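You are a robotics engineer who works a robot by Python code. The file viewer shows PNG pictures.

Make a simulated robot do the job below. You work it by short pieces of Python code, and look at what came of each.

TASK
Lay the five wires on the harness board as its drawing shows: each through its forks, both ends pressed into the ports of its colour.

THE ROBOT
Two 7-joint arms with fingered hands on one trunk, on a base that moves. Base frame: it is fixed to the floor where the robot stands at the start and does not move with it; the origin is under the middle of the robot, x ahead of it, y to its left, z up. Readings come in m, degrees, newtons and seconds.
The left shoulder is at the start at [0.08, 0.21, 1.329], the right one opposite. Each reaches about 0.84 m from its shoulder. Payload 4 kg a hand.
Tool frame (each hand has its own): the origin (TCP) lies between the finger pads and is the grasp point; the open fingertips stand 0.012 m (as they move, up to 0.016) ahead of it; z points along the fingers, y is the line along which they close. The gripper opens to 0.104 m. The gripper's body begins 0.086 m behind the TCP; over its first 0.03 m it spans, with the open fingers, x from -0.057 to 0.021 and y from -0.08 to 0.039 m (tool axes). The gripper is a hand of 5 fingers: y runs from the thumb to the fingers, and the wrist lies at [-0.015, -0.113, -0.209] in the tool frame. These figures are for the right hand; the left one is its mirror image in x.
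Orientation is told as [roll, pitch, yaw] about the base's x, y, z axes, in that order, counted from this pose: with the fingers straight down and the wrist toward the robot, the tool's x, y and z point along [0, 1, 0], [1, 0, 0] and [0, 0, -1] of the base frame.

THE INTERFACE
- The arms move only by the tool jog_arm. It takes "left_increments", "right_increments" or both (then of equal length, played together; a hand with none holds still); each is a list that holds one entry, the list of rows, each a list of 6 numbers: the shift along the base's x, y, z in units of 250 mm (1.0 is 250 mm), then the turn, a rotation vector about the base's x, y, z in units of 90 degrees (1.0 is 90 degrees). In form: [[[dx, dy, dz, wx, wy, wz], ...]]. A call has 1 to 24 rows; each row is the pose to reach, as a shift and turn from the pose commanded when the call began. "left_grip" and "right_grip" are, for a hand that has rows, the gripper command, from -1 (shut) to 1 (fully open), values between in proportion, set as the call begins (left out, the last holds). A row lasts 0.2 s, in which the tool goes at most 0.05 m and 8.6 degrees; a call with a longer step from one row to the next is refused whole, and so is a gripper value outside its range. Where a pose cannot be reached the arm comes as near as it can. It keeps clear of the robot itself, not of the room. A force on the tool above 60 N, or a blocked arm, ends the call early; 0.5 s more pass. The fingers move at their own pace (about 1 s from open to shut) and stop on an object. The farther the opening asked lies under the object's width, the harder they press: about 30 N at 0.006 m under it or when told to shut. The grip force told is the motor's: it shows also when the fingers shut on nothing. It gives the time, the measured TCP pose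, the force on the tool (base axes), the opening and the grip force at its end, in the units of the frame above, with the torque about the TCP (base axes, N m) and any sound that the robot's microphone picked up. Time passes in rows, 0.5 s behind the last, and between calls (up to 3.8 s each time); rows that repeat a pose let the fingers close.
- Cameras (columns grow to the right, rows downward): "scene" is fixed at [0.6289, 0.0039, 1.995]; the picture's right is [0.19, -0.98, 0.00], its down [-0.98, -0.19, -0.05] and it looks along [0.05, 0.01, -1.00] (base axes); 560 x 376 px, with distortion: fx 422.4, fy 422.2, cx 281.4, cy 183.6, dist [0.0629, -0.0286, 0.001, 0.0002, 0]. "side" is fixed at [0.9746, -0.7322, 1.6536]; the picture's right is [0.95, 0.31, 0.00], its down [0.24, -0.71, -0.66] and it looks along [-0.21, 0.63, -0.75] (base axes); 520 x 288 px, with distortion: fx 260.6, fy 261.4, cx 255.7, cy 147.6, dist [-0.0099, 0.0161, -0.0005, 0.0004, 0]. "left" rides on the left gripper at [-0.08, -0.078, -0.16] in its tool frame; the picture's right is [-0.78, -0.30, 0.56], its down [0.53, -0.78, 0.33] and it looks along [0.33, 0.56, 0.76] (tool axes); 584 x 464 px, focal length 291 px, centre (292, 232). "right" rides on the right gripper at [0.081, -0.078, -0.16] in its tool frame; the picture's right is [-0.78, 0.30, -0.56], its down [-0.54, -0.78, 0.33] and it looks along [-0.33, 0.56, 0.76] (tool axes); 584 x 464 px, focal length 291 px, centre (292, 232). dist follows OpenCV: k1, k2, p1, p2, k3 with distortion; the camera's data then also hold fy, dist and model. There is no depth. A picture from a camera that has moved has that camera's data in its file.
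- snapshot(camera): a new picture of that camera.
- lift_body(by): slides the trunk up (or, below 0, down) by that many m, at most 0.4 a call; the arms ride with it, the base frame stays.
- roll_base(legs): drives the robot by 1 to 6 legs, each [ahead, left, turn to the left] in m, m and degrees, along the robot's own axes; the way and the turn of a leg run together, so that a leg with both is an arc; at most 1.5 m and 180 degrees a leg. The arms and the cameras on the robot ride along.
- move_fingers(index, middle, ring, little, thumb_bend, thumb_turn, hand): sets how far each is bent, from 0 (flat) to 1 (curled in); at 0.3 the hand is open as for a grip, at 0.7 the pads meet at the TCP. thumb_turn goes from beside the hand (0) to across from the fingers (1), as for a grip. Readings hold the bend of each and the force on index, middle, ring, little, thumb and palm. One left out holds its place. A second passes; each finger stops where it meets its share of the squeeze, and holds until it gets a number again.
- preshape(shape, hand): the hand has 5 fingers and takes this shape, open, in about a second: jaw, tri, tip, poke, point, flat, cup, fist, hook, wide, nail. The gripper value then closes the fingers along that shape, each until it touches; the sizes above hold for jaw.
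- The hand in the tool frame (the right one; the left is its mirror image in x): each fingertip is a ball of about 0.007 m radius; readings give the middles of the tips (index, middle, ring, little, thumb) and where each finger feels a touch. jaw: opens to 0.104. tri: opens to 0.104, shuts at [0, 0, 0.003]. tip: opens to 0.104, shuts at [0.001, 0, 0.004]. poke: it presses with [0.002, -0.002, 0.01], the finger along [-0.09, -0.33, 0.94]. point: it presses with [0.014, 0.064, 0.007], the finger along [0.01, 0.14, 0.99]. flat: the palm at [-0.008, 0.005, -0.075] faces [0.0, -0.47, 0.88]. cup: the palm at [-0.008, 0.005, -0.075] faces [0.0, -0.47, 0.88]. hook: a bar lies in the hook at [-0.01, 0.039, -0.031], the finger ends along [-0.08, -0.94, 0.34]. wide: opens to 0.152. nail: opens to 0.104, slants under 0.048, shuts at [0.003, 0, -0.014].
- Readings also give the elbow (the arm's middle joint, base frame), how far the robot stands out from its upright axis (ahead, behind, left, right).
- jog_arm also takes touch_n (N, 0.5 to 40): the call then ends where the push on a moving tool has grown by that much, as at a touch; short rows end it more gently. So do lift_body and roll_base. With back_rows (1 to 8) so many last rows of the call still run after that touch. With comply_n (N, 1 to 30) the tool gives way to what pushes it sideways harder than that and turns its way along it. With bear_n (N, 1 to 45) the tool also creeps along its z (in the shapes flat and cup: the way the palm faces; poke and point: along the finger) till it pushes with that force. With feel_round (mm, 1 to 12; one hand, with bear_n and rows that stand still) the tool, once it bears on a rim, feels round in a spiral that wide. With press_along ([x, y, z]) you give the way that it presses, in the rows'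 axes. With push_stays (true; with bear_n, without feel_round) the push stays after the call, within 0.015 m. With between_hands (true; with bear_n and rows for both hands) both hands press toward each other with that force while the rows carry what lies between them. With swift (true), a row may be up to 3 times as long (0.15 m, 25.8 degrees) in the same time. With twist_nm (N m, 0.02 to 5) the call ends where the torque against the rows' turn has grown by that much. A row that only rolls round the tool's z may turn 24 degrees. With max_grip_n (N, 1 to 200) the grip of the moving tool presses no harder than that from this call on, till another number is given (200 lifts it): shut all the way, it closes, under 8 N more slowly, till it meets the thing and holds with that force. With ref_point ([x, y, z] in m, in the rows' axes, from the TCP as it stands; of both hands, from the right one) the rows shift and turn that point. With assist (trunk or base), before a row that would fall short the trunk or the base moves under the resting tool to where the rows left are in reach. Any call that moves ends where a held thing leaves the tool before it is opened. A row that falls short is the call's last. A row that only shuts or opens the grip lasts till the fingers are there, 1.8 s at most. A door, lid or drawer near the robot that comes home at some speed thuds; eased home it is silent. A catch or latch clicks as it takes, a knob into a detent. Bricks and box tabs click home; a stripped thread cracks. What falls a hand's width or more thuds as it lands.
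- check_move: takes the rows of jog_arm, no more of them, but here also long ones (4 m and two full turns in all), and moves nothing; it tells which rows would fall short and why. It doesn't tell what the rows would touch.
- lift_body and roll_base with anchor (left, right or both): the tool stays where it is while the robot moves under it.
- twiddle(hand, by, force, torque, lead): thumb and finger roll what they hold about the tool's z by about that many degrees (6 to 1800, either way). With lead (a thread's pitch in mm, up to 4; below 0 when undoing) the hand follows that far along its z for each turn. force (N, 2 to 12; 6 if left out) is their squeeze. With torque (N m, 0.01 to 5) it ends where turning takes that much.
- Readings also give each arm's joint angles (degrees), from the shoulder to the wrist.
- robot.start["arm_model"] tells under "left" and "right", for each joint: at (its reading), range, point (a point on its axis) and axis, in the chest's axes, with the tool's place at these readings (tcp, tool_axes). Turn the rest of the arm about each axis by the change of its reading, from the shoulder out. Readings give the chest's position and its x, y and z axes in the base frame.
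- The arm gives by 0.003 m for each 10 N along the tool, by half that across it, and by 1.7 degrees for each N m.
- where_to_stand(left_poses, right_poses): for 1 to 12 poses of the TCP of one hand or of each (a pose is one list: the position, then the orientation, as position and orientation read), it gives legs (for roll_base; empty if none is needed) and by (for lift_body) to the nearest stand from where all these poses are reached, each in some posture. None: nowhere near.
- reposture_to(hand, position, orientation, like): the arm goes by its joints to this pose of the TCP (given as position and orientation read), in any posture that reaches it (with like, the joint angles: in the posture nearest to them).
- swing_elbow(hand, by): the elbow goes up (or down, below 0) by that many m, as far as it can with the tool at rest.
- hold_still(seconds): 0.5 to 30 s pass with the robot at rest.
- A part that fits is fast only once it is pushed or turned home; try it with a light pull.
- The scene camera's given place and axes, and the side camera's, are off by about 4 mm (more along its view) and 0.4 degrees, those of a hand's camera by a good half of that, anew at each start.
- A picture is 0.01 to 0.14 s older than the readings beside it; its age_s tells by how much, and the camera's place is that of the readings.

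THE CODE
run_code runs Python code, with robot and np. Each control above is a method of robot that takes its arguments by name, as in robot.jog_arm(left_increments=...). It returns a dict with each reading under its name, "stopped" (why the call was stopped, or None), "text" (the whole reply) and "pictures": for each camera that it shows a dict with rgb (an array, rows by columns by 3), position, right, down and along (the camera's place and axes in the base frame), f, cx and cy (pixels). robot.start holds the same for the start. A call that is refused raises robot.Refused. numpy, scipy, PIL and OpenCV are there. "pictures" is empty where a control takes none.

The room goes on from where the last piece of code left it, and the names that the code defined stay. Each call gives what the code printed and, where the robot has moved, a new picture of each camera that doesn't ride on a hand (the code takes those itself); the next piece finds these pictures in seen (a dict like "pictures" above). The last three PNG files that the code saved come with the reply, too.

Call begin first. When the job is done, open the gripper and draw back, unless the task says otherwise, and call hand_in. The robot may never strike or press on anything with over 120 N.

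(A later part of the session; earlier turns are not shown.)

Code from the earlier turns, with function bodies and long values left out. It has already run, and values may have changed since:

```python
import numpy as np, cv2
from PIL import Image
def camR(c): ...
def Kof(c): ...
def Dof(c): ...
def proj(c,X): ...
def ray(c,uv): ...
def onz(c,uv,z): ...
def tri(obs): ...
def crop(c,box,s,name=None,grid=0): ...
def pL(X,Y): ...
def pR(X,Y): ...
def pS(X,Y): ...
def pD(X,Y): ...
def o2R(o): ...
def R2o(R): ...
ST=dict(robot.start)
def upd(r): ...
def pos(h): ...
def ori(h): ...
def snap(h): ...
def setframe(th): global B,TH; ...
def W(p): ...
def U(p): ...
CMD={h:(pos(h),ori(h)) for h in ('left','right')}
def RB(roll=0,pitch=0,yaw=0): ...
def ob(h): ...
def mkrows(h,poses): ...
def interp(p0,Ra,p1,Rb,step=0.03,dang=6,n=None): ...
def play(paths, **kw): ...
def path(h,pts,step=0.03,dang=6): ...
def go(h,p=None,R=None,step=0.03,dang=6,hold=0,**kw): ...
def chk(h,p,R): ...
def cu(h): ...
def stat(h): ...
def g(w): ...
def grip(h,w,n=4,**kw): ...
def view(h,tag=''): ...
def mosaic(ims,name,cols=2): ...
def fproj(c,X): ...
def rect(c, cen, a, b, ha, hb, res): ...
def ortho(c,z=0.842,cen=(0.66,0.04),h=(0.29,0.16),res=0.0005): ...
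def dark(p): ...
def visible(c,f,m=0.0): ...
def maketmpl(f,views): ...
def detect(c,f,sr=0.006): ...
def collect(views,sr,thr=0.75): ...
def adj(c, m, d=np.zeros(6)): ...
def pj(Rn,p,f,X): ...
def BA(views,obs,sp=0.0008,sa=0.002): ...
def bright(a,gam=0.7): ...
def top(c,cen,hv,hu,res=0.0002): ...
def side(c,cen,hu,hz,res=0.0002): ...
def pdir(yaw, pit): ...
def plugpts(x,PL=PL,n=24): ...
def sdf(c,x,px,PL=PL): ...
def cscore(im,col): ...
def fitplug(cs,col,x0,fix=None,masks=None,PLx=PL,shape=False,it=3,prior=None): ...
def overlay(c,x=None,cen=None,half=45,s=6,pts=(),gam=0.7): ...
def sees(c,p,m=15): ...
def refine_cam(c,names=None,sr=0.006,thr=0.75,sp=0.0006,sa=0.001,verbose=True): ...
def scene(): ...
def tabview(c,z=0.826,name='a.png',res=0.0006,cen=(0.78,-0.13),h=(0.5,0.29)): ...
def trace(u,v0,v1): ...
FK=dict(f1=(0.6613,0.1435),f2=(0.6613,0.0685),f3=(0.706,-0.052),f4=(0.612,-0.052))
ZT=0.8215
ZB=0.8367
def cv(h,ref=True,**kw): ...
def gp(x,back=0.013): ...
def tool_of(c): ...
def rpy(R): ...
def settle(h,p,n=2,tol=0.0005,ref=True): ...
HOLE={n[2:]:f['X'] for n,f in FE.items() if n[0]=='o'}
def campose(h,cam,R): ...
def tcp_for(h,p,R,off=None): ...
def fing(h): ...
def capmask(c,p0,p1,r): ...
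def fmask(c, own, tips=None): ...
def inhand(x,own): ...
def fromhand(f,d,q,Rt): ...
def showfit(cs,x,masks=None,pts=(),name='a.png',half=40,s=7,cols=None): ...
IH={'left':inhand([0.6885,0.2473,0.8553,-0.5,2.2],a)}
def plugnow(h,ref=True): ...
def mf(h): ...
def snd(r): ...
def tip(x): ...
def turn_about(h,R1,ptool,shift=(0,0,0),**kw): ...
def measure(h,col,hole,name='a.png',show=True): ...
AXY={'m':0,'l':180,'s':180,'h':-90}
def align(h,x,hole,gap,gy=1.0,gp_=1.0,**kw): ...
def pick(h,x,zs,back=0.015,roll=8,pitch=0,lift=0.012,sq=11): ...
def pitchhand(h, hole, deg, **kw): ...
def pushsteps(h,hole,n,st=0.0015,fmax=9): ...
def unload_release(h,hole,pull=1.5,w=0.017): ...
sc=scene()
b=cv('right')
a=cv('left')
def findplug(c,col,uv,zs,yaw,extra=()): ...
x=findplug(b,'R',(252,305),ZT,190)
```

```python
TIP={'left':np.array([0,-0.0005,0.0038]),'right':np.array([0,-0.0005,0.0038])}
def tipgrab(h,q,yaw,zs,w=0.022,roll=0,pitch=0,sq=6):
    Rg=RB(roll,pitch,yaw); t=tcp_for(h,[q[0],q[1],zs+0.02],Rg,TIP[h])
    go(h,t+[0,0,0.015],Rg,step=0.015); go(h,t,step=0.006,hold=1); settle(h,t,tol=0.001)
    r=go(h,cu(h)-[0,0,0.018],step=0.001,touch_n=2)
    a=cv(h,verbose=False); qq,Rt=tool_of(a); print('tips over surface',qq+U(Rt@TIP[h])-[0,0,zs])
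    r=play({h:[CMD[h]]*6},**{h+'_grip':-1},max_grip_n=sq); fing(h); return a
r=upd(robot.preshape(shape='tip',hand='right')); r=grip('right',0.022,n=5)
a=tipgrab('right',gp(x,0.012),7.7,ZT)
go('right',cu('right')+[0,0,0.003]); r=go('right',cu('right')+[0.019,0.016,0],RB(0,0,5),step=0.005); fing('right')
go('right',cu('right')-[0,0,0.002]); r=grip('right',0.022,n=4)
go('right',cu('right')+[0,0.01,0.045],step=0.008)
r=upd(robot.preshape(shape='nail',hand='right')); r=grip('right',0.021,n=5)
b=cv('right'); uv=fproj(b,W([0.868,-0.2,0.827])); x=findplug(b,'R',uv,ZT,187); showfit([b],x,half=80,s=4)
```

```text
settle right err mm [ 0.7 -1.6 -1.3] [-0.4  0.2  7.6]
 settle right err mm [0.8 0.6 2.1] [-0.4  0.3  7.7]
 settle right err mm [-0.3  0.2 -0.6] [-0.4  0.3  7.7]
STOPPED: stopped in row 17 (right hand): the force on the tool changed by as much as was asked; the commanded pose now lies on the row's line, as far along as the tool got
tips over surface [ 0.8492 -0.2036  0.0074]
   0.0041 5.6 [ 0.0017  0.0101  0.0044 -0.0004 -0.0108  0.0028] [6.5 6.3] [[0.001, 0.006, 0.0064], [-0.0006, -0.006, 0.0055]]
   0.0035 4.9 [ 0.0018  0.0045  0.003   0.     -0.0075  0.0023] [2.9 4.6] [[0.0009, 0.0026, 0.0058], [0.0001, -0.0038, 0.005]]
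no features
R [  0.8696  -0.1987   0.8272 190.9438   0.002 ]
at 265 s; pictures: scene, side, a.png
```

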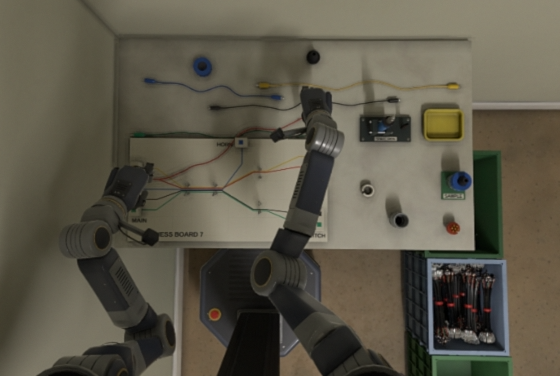

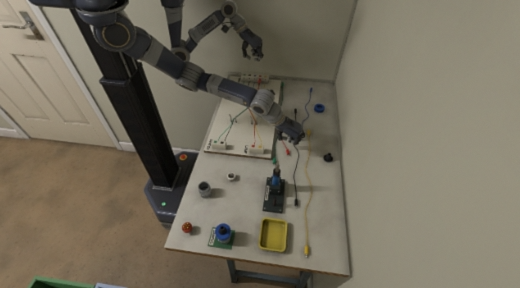

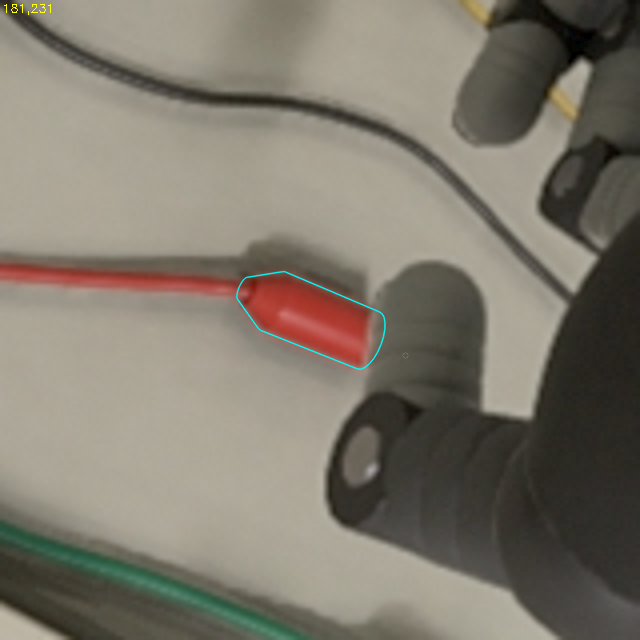

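```python
a,c=pick('right',x,ZT)
xx,c=plugnow('right')
mosaic([overlay(a,x,half=50,s=6),overlay(c,xx,half=50,s=6)],'a.png')
```

```text
settle right err mm [-0.7  1.9 -0.8] [-7.7 -0.  11. ]
 settle right err mm [ 0.6 -0.1 -0.5] [-7.8 -0.1 11. ]
STOPPED: stopped in row 17 (right hand): the force on the tool changed by as much as was asked; the commanded pose now lies on the row's line, as far along as the tool got
tips over surface [ 0.8659 -0.1824  0.0075]
   0.0078 5.1 [ 0.0039  0.0092 -0.0147  0.003  -0.0127 -0.0161] [7.  4.4] [[0.0041, 0.008, -0.0113], [0.0024, -0.0071, -0.0158]]
   0.0076 4.6 [ 0.0035  0.0104 -0.0136  0.003  -0.0127 -0.0161] [3.9 3.9] [[0.0021, 0.0042, -0.0146], [0.0025, -0.0067, -0.015]]
   0.0061 10.8 [ 0.0052  0.0089 -0.0142  0.0024 -0.0122 -0.0152] [9.1 8.9] [[0.004, 0.0035, -0.0133], [0.0034, -0.007, -0.0152]]
right uvz [ 0.8669 -0.188   0.8238] cmd [ 0.8674 -0.1883  0.8255] rpy [-7.8 -0.1 11. ] F [-1.2  0.8 -0.8] open 0.0061 gf 10.8 elbow [ 0.459 -0.122  1.086] J [-36.6, 37.1, 62.8, 55.8, -20.9, -40.7, -32.8]
at 277 s; pictures: scene, side, a.png
```

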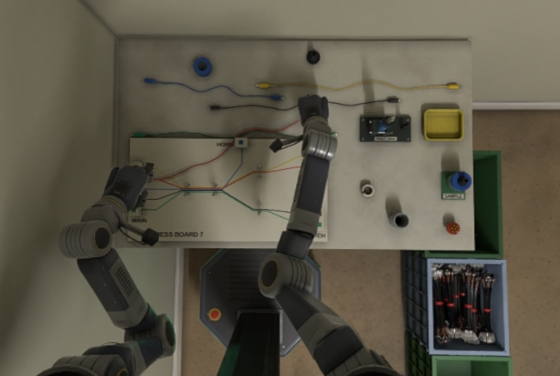

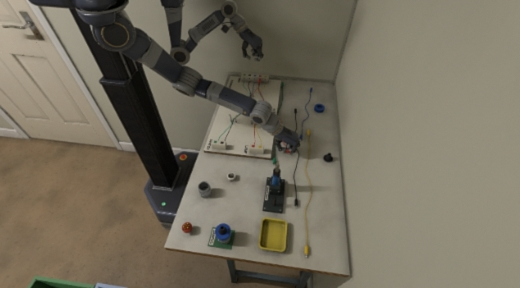

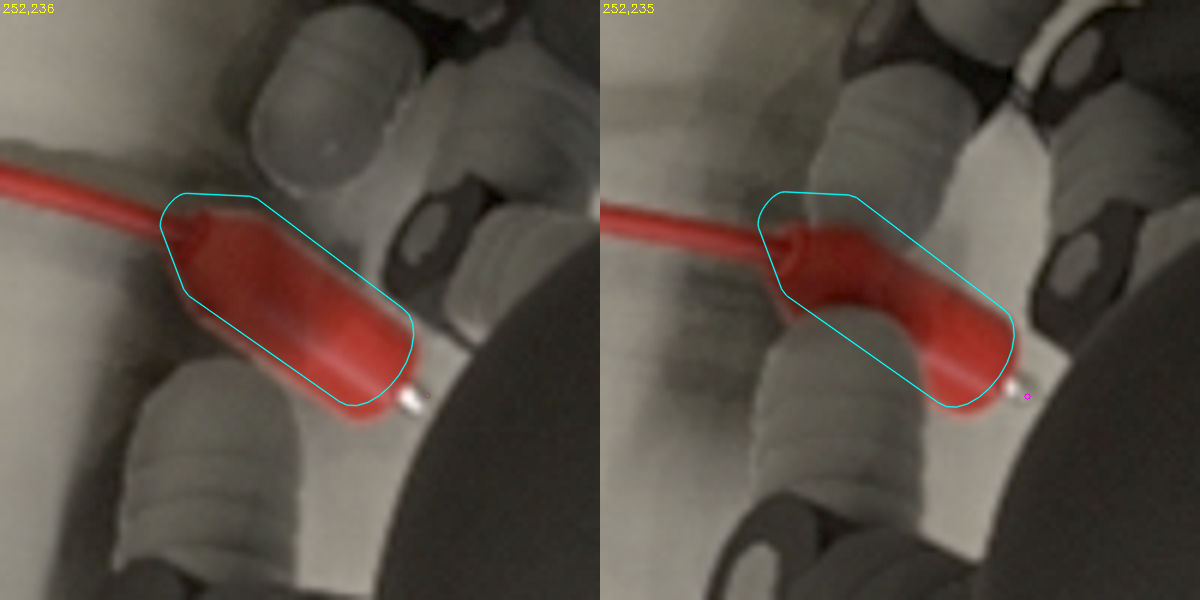

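```python
def endpose(E,az,el,pitch=0,h='right'):
    R=RB(-8-el,pitch,az); f,d=IH[h]; return np.array(E)-U(R@(f-0.0285*d)),R
def azv(az): a=np.radians(az); return np.array([np.sin(a),-np.cos(a),0])
def azto(p,q): return np.degrees(np.arctan2(q[0]-p[0],-(q[1]-p[1])))
A=HOLE['mR']-[0,0.029,0]; print(A,azto(A,FK['f1']))
Ro=RB(0,-30,-10); po=np.array([0.60,0.23,0.925]); print(chk('left',po,Ro))
go('left',po,Ro,step=0.015); stat('left')
for az,dist,z,el in [(20,0.40,1.05,15),(20,0.33,1.16,25),(-15,0.33,1.16,25),(-15,0.26,1.17,25),(0,0.3,1.14,25)]:
    p,R=endpose(A*[1,1,0]+dist*azv(az)+[0,0,z],az,el); print(az,p,chk('right',p,R).split('\n')[0])
a=cv('left'); Image.fromarray(bright(a['rgb'])).save('a.png')
```

```text
[0.6892 0.2382 0.8566] -16.43583236631202
every row is in reach
left fingertips at the last pose, as now bent (base frame): [[0.556, 0.331, 0.943], [0.522, 0.342, 0.962], [0.516, 0.359, 0.967], [0.511, 0.37, 0.971], [0.527, 0.332, 0.928]]
left uvz [0.6    0.2292 0.9221] cmd [0.6   0.23  0.925] rpy [  0.  -30.2 -10. ] F [-0.1 -0.2 -0.3] open 0.017 gf 0.1 elbow [0.136 0.153 1.108] J [5.7, -38.4, 21.2, 111.1, 85.1, -34.8, -83.7]
20 [ 0.8339 -0.158   1.0414] every row is in reach
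20 [ 0.8104 -0.0933  1.1553] every row is in reach
-15 [ 0.5984 -0.1028  1.1553] every row is in reach
-15 [ 0.6165 -0.0352  1.1653] every row is in reach
0 [ 0.6897 -0.0847  1.1353] every row is in reach
refine left 10 med px 0.04 shift mm [ 1.3 -0.3 -0.1] deg [-0.01  0.01 -0.05]
at 279 s; pictures: scene, side, a.png
```

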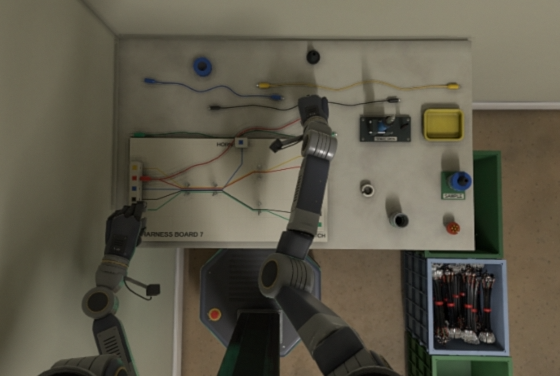

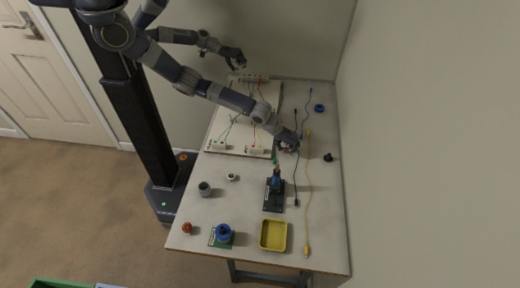

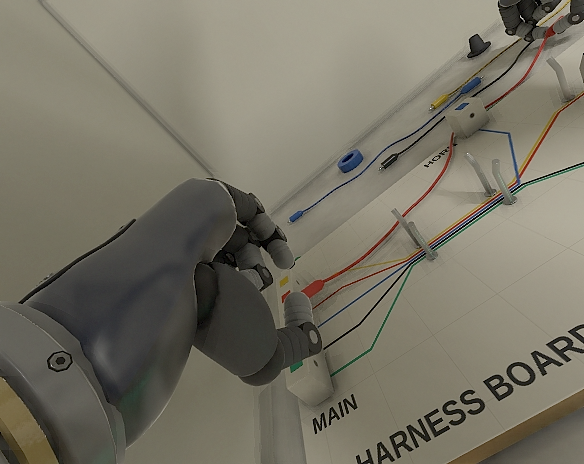

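```python
def lay(keys,step=0.018,dang=4,**kw):
    pts=[endpose(*k) for k in keys]
    r=play({'right':path('right',pts,step,dang)},**kw); return r
def at(P,az,dist,z): return np.array([P[0],P[1],0])+dist*azv(az)+[0,0,z]
def look(name='a.png'):
    a=cv('left',False); b=cv('right',False); mosaic([bright(crop(a,(0,0,584,464),1)),bright(b['rgb'])],name); return a,b
r=lay([(at(A,23,0.435,0.90),18,5),(at(A,22,0.42,0.98),20,12),(at(A,21,0.39,1.07),20,20),(at(A,20,0.335,1.16),20,25)],step=0.012); stat('right'); fing('right')
a,b=look('a.png')
r=lay([(at(A,az,0.335,1.16),az,25) for az in(10,0,-8,-16.4)],step=0.012); stat('right'); fing('right')
a,b=look('b.png')
```

```text
right uvz [ 0.8113 -0.0976  1.1535] cmd [ 0.8121 -0.098   1.1553] rpy [-33.   -0.3  20. ] F [-0.3 -0.4  0.1] open 0.0056 gf 10.9 elbow [ 0.446 -0.036  1.136] J [-58.6, 53.0, 40.6, 92.0, -54.9, -82.1, -33.3]
   0.0056 10.9 [ 0.0039  0.0095 -0.0144  0.0024 -0.0122 -0.0152] [10.   9.7] [[0.0032, 0.0035, -0.0132], [0.0027, -0.0065, -0.0148]]
right uvz [ 0.587  -0.107   1.1546] cmd [ 0.5887 -0.1053  1.1553] rpy [-33.1   0.1 -16.4] F [-0.6 -0.5 -0.3] open 0.0056 gf 11.1 elbow [ 0.319 -0.034  1.109] J [-90.3, 45.8, 42.9, 109.5, -94.6, -109.9, -3.0]
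   0.0056 11.1 [ 0.0039  0.0095 -0.0144  0.0024 -0.0122 -0.0152] [10.   9.8] [[0.0035, 0.0045, -0.0136], [0.0031, -0.0066, -0.0148]]
at 291 s; pictures: scene, side, a.png, b.png
```

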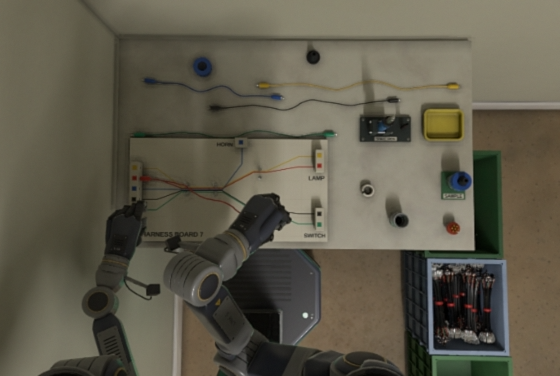

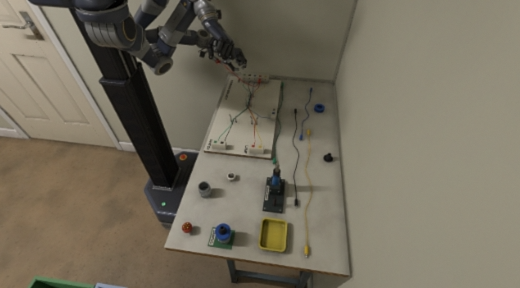

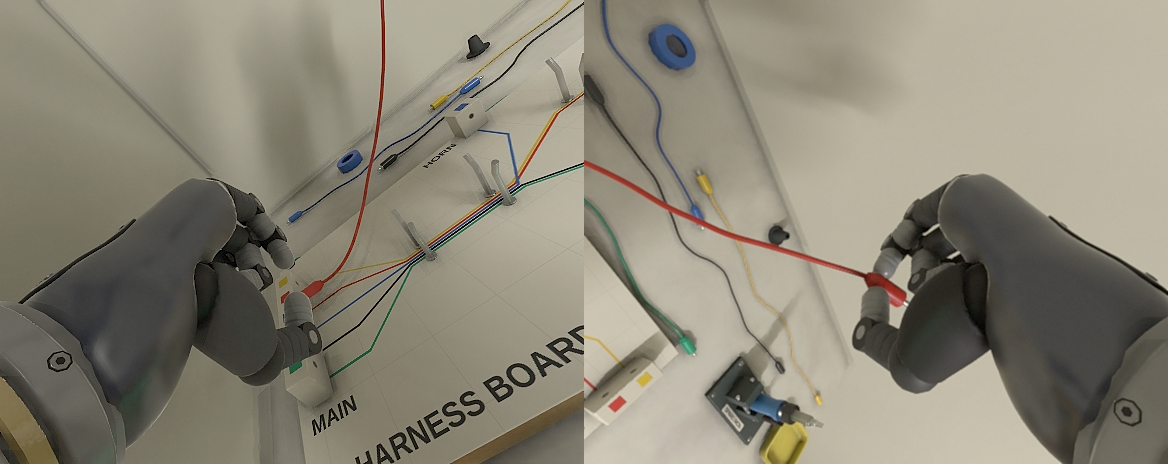

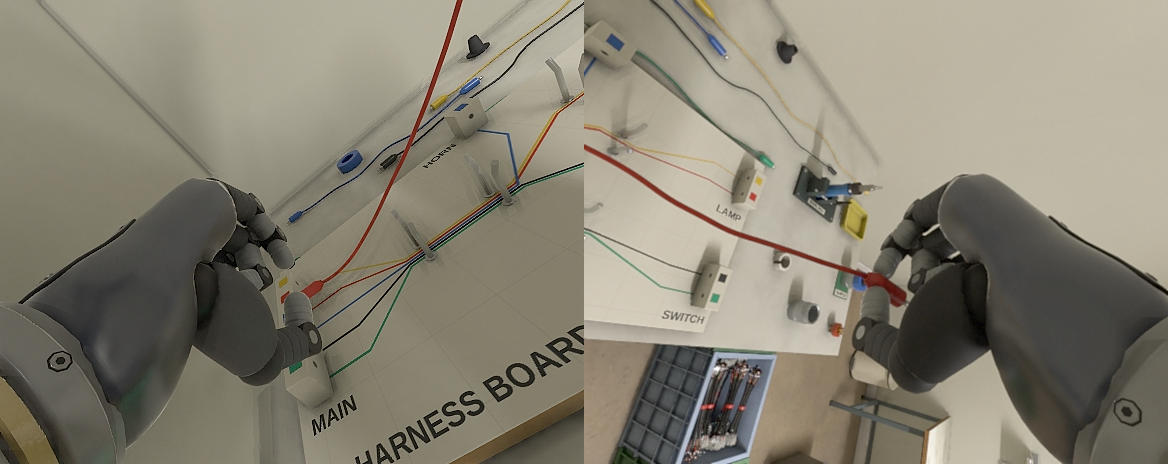

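```python
def forkview(cs,fk,col,res=0.0003):
    u,v=FK[fk]; out=[]
    for c in cs: out.append(rect(c,(u,v,0.88),(1,0,0),(0,0,-1),0.05,0.05,res)[0])
    a=np.zeros(out[0].shape,np.uint8)
    for i,o in enumerate(out): a[...,i]=(cscore(o,col)*255).astype(np.uint8)
    T=lambda du,z:(int((du+0.05)/res),int((0.93-z)/res))
    for s in(-1,1): cv2.polylines(a,[np.array([T(s*0.011,ZB),T(s*0.011,0.872),T(s*0.017,0.885)])],False,(255,255,255),2)
    cv2.line(a,T(-0.05,ZB),T(0.05,ZB),(255,255,255),1); return a
def check(col,fks,name='a.png',box=(280,0,584,330)):
    a=cv('left',False); sc=scene()
    t=tabview(sc,z=0.86,name=None,cen=(0.67,0.04),h=(0.27,0.135),res=0.0006)
    l=bright(crop(a,box,3))
    f=np.hstack([forkview([a,sc],k,col) for k in fks])
    Hh=max(l.shape[0],t.shape[0]+f.shape[0]); Mo=np.zeros((Hh,l.shape[1]+max(t.shape[1],f.shape[1]),3),np.uint8)
    Mo[:l.shape[0],:l.shape[1]]=l; Mo[:t.shape[0],l.shape[1]:l.shape[1]+t.shape[1]]=t; Mo[t.shape[0]:t.shape[0]+f.shape[0],l.shape[1]:l.shape[1]+f.shape[1]]=f
    Image.fromarray(Mo).save(name)
r=lay([(at(A,-16.4,0.30,1.15),-16.4,25)],step=0.008); r=upd(robot.hold_still(seconds=1))
check('R',['f1','f2'])
```

```text
at 294 s; pictures: scene, side, a.png
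```

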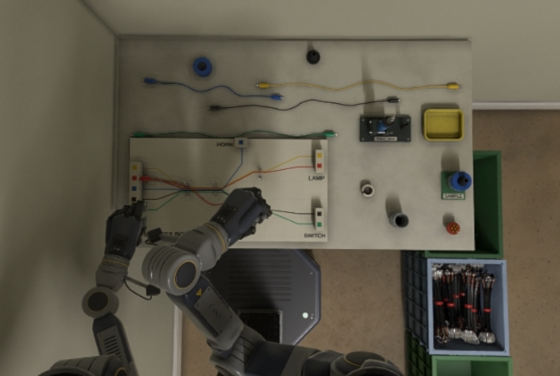

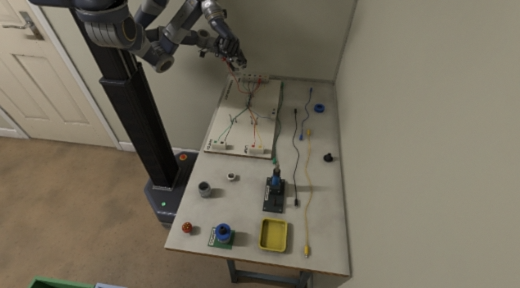

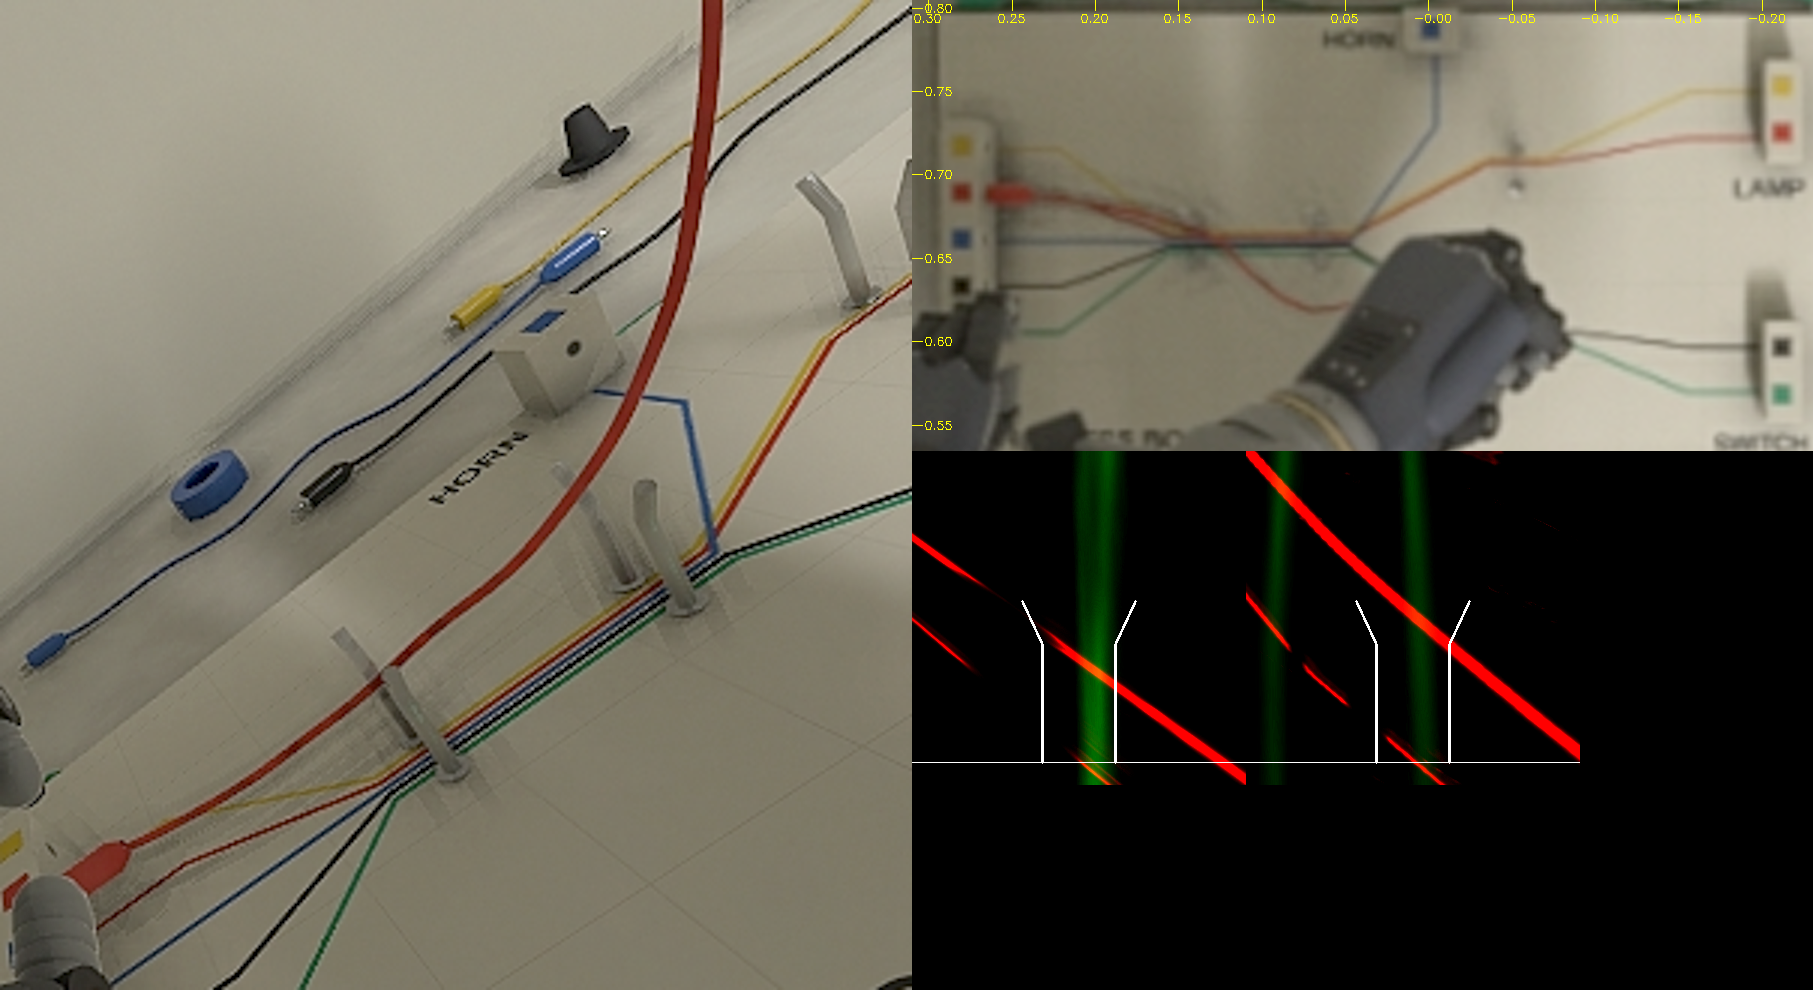

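```python
F1,F2,F3,F4=[np.array(FK[k]) for k in('f1','f2','f3','f4')]
r=lay([(at(F1,az,0.195,1.15),az,25) for az in(-10,0,6)],step=0.008); r=upd(robot.hold_still(seconds=1))
check('R',['f1','f2'])
```

```text
at 298 s; pictures: scene, side, a.png
```

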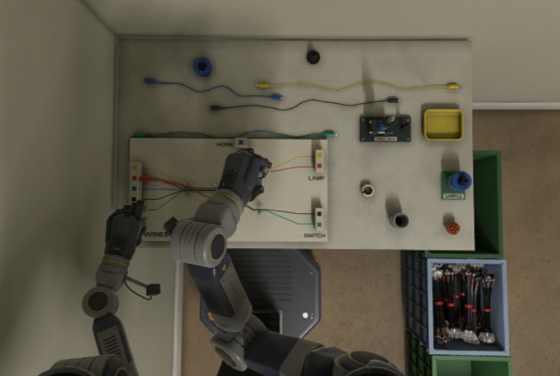

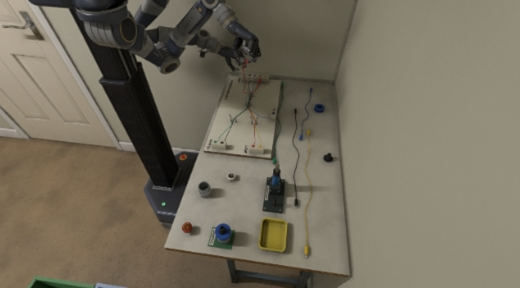

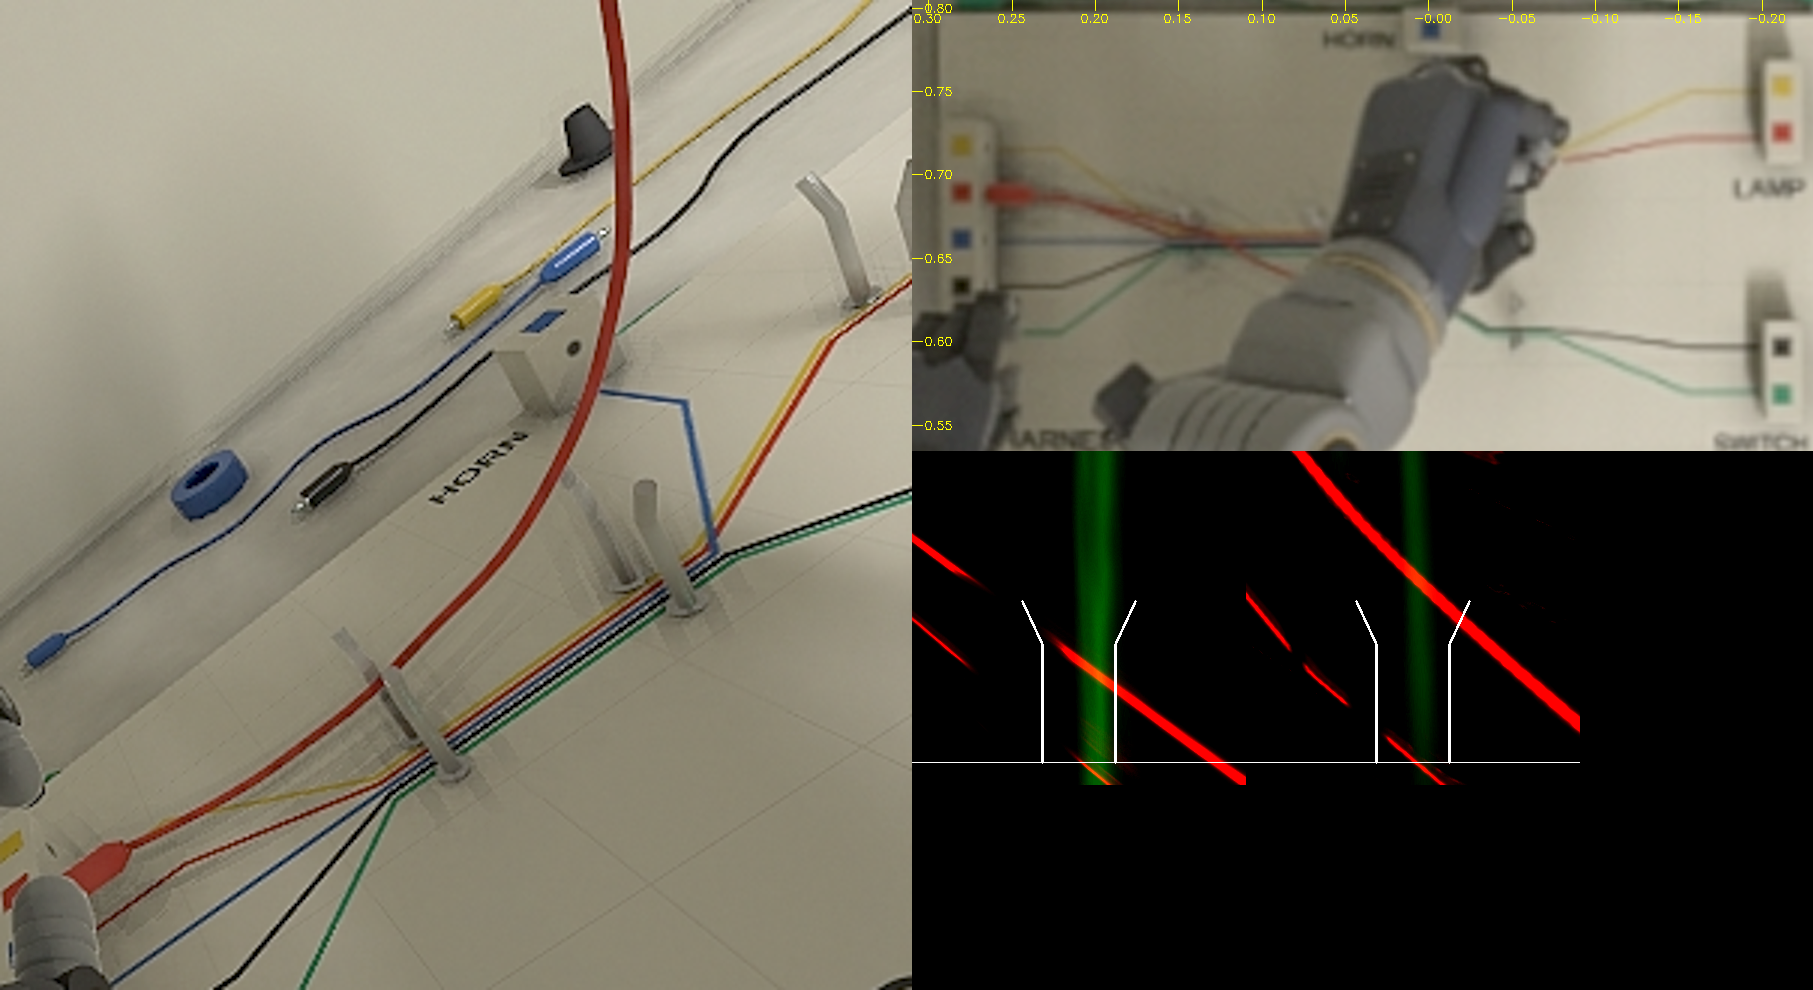

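```python
O1=(np.array([0.60,0.23,0.925]),RB(0,-30,-10)); O2=(np.array([0.715,0.225,0.945]),RB(0,0,-5))
OBSI=[0]; OO=[O1,O2]
def check2(col,fks,name='a.png'):
    i=OBSI[0]; a=cv('left',False); go('left',*OO[1-i],step=0.025,hold=1); b=cv('left',False); OBSI[0]=1-i
    if i==1: a,b=b,a
    sc=scene()
    t=tabview(sc,z=0.86,name=None,cen=(0.67,0.04),h=(0.27,0.135),res=0.0008)
    l=np.hstack([bright(crop(k,(270,20,584,420),2)) for k in(a,b)])
    f=np.hstack([forkview([a,b,sc],k,col,0.00035) for k in fks])
    Hh=max(l.shape[0],t.shape[0]+f.shape[0]); Mo=np.zeros((Hh,l.shape[1]+max(t.shape[1],f.shape[1]),3),np.uint8)
    Mo[:l.shape[0],:l.shape[1]]=l; Mo[:t.shape[0],l.shape[1]:l.shape[1]+t.shape[1]]=t; Mo[t.shape[0]:t.shape[0]+f.shape[0],l.shape[1]:l.shape[1]+f.shape[1]]=f
    Image.fromarray(Mo).save(name); return a,b
r=lay([(at(F1,18,0.215,1.135),12,18)],step=0.008); r=upd(robot.hold_still(seconds=1)); fing('right')
a,b=check2('R',['f1','f2']); stat('left')
```

```text
0.0065 10.3 [ 0.0035  0.0075 -0.0143  0.0031 -0.0134 -0.0147] [10.   9.7] [[0.0033, 0.0042, -0.0132], [0.0034, -0.0071, -0.0144]]
left uvz [0.7159 0.2262 0.9432] cmd [0.715 0.225 0.945] rpy [-0.2 -0.1 -4.9] F [-0.5  1.   0. ] open 0.017 gf 0.1 elbow [0.34  0.177 1.027] J [2.4, 4.4, 12.9, 106.6, 11.5, -75.8, -19.6]
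at 303 s; pictures: scene, side, a.png
```

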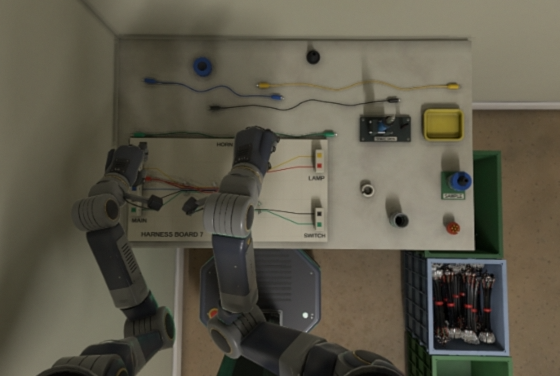

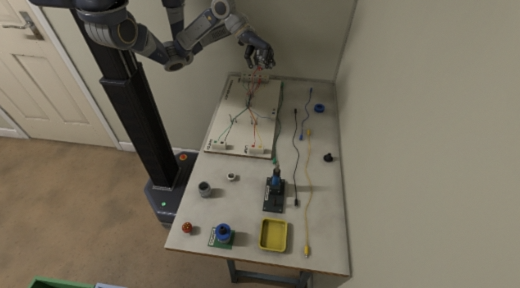

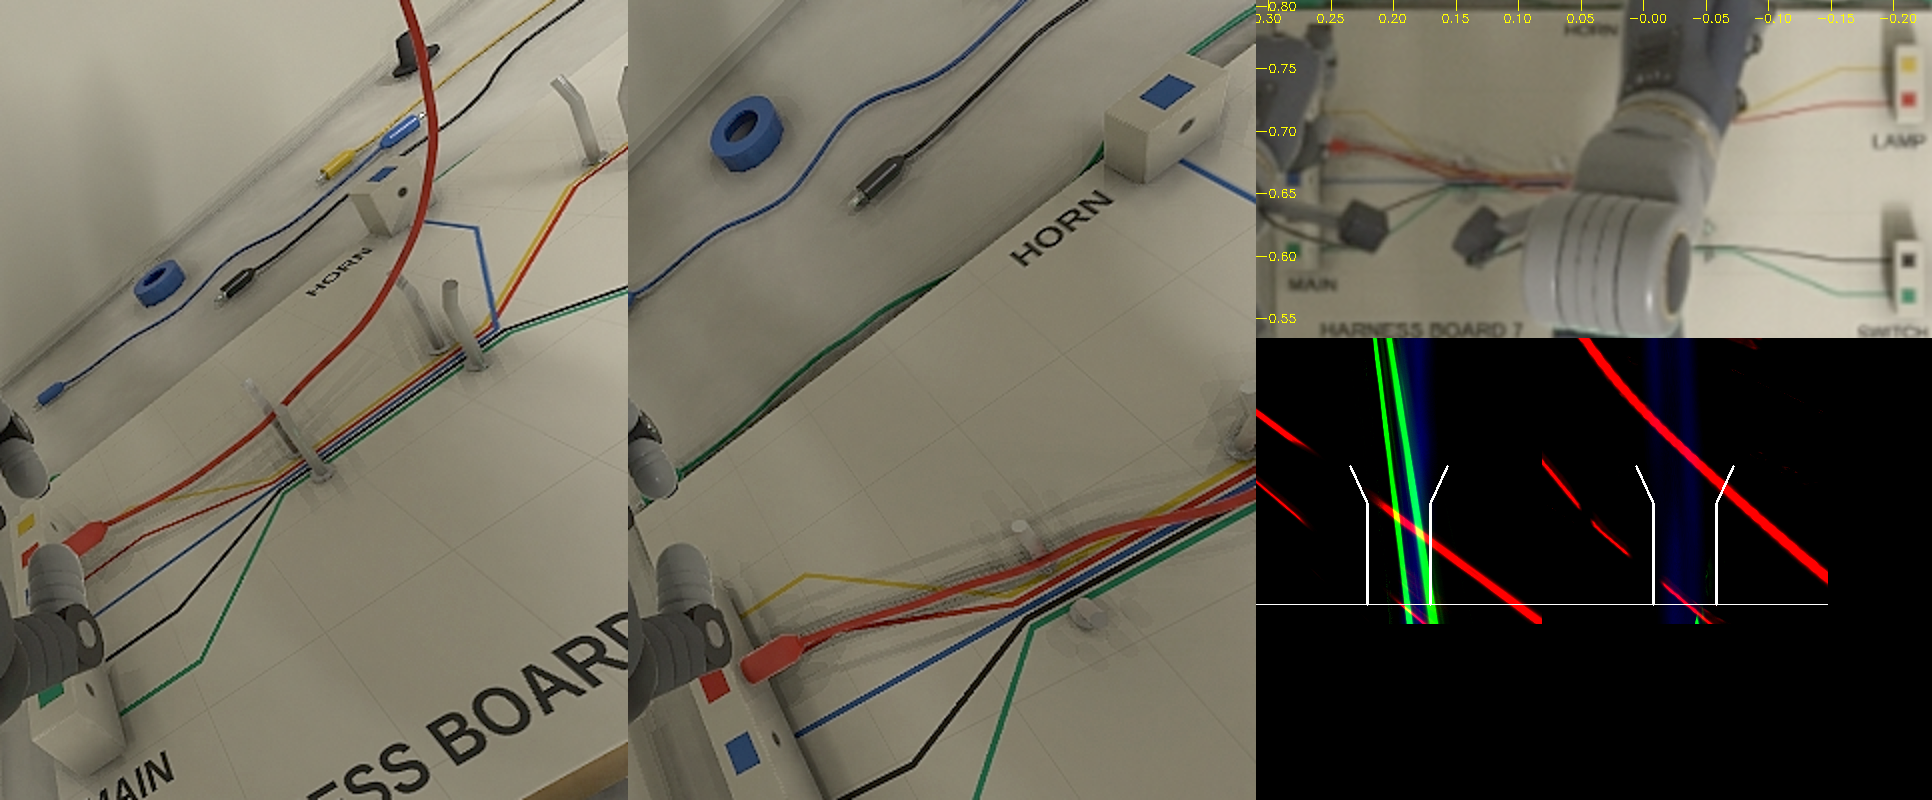

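```python
r=lay([(at(F1,17,0.245,1.09),12,15)],step=0.006); r=upd(robot.hold_still(seconds=1)); fing('right')
OO[1]=(np.array([0.73,0.18,0.95]),RB(-8,0,-20))
a,b=check2('R',['f1','f2'])
```

```text
0.0059 11.0 [ 0.0035  0.0075 -0.0143  0.0031 -0.0134 -0.0147] [9.8 9.9] [[0.0034, 0.0044, -0.014], [0.0033, -0.0071, -0.0148]]
at 308 s; pictures: scene, side, a.png
```

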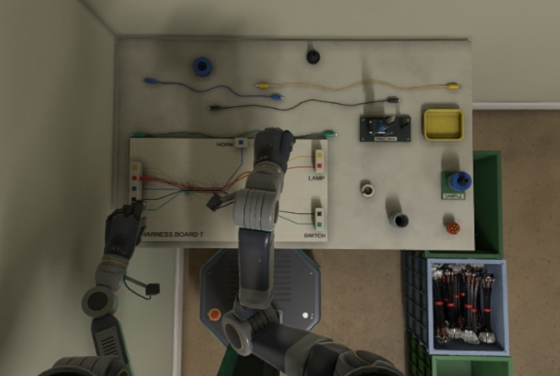

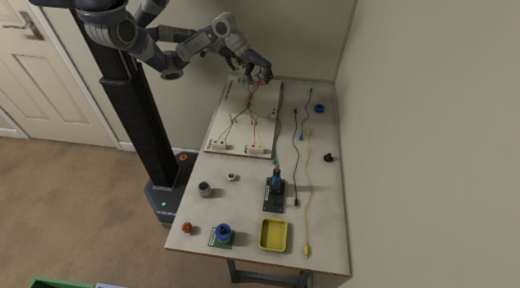

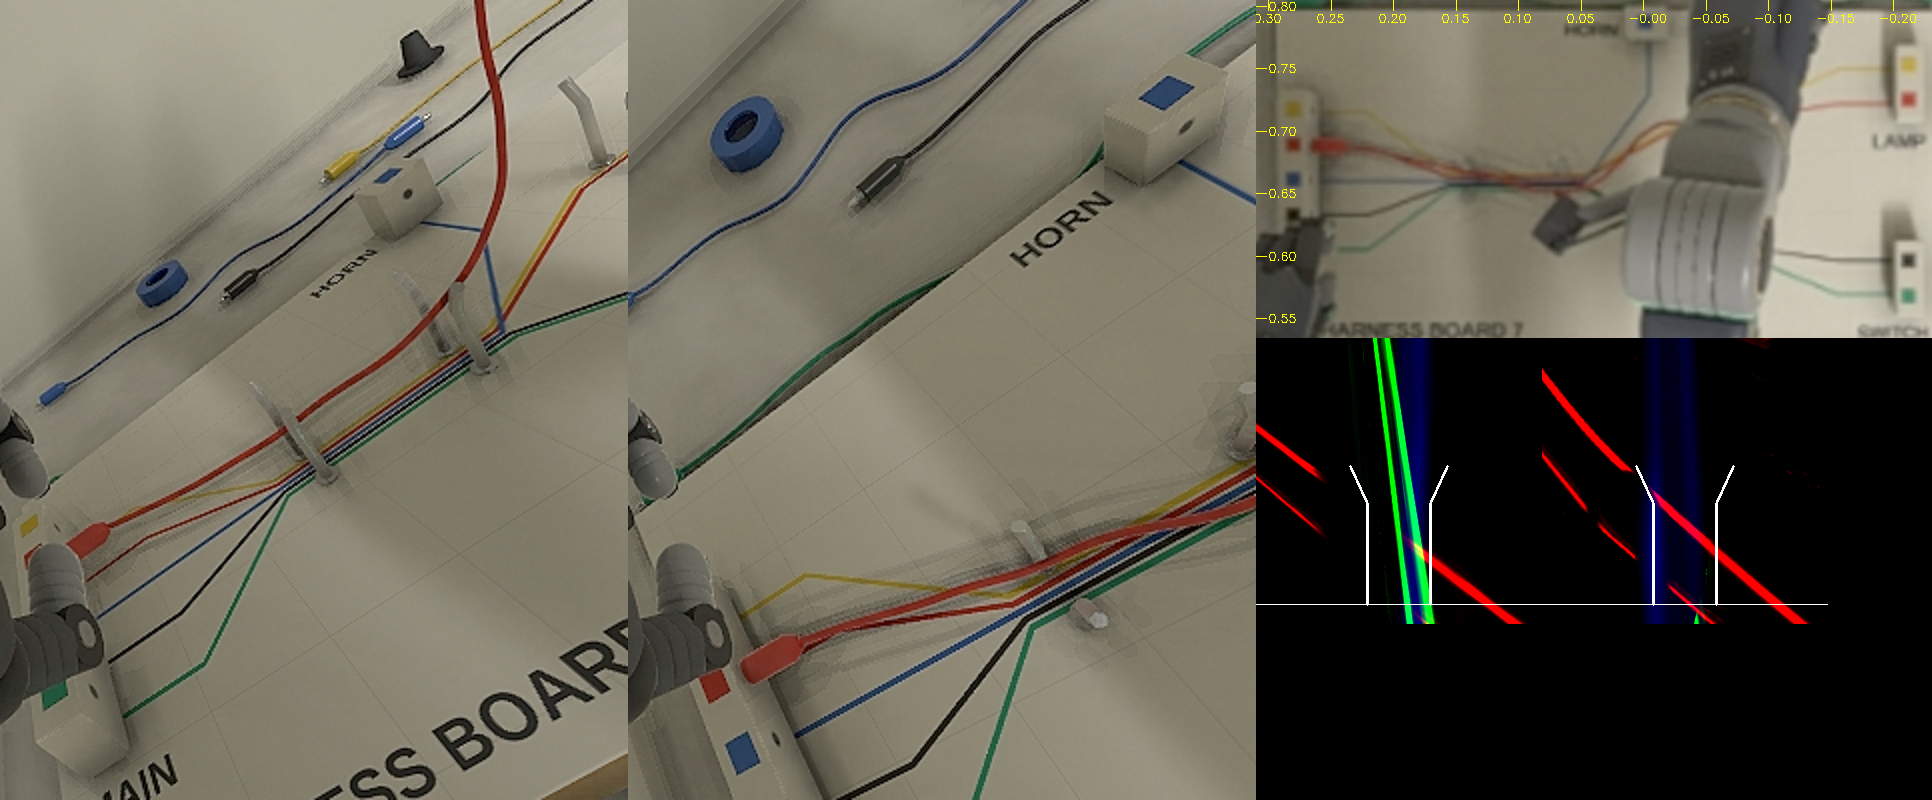

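```python
r=lay([(at(F2,23,0.205,1.01),18,10)],step=0.006); r=upd(robot.hold_still(seconds=1)); fing('right')
OO=[(np.array([0.62,0.15,0.925]),RB(0,-25,-20)),(np.array([0.75,0.13,0.95]),RB(-10,0,-30))]
go('left',*OO[0],step=0.025,hold=1); OBSI[0]=0
a,b=check2('R',['f2','f3']); stat('left')
```

```text
0.0059 11.1 [ 0.0035  0.0075 -0.0143  0.0031 -0.0134 -0.0147] [9.8 9.7] [[0.0033, 0.0039, -0.0142], [0.0027, -0.0071, -0.0148]]
left uvz [0.753 0.13  0.949] cmd [0.75 0.13 0.95] rpy [-10.2  -0.1 -29.8] F [-0.2  0.1 -0.8] open 0.017 gf 0.1 elbow [0.405 0.172 1.038] J [-1.6, 17.6, 12.4, 91.5, 26.4, -84.8, -34.1]
at 316 s; pictures: scene, side, a.png
```

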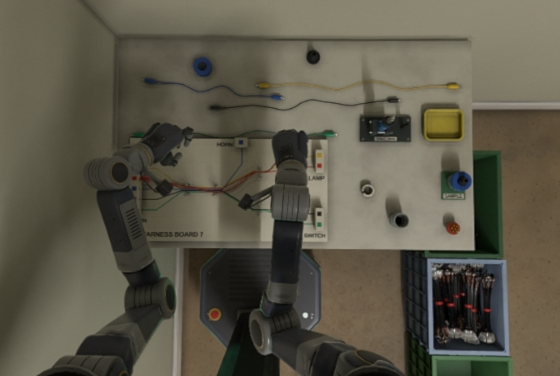

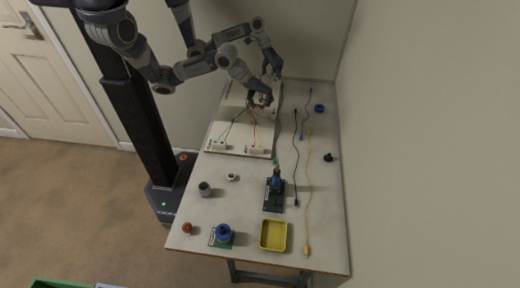

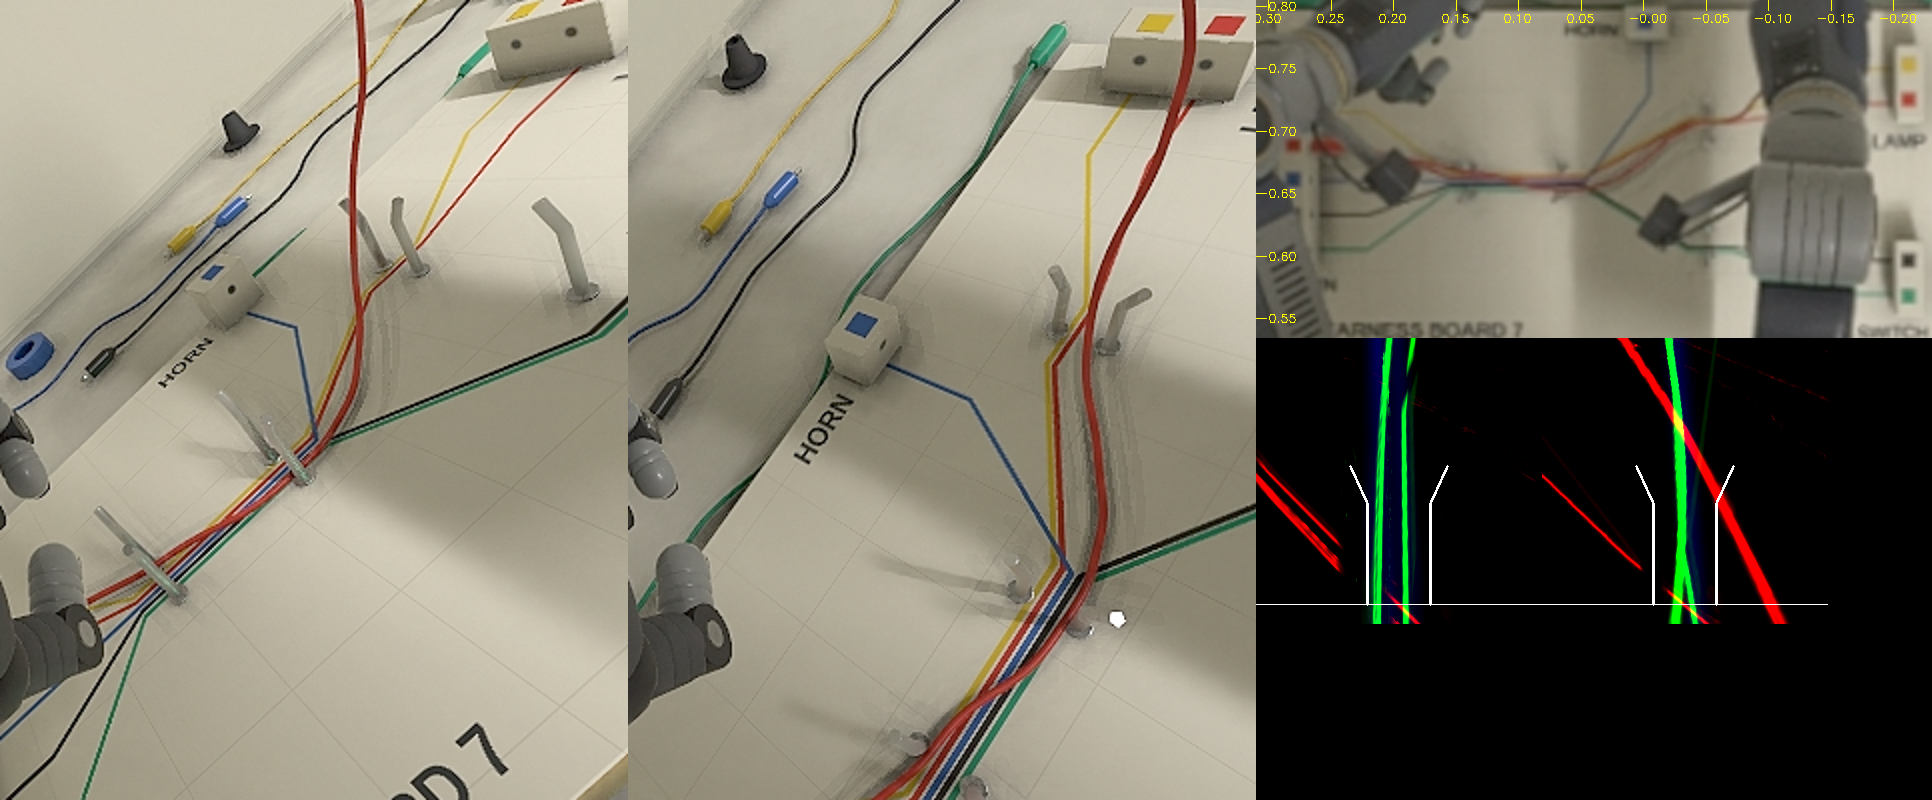

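```python
r=lay([(at(F2,21,0.24,0.95),14,3),(np.array([0.74,-0.17,0.915]),8,0)],step=0.006); r=upd(robot.hold_still(seconds=0.5)); fing('right')
a=cv('left',False)
r=lay([(np.array([0.728,-0.148,0.895]),3,0),(np.array([0.7247,-0.148,0.86]),0,0,-12)],step=0.005,touch_n=3); r=upd(robot.hold_still(seconds=0.5)); fing('right'); stat('right')
b=cv('left',False); c=cv('right',False)
mosaic([bright(k['rgb']) for k in(a,b,c)],'a.png',3)
```

```text
0.0058 11.1 [ 0.0061  0.0075 -0.0135  0.0051 -0.0129 -0.0153] [10.   9.5] [[0.0056, 0.0037, -0.0137], [0.0052, -0.0079, -0.0149]]
   0.0055 11.0 [ 0.004   0.0069 -0.0142  0.0068 -0.0129 -0.0152] [9.5 9.4] [[0.0041, 0.0048, -0.0135], [0.005, -0.0067, -0.0145]]
right uvz [ 0.7281 -0.1678  0.8445] cmd [ 0.7281 -0.1668  0.8465] rpy [ -8.1 -11.9  -0. ] F [ 0.  -0.3 -1. ] open 0.0055 gf 11.0 elbow [ 0.278 -0.108  1.065] J [-106.7, 26.4, 115.5, 90.7, -26.8, -29.9, -7.1]
at 326 s; pictures: scene, side, a.png
```

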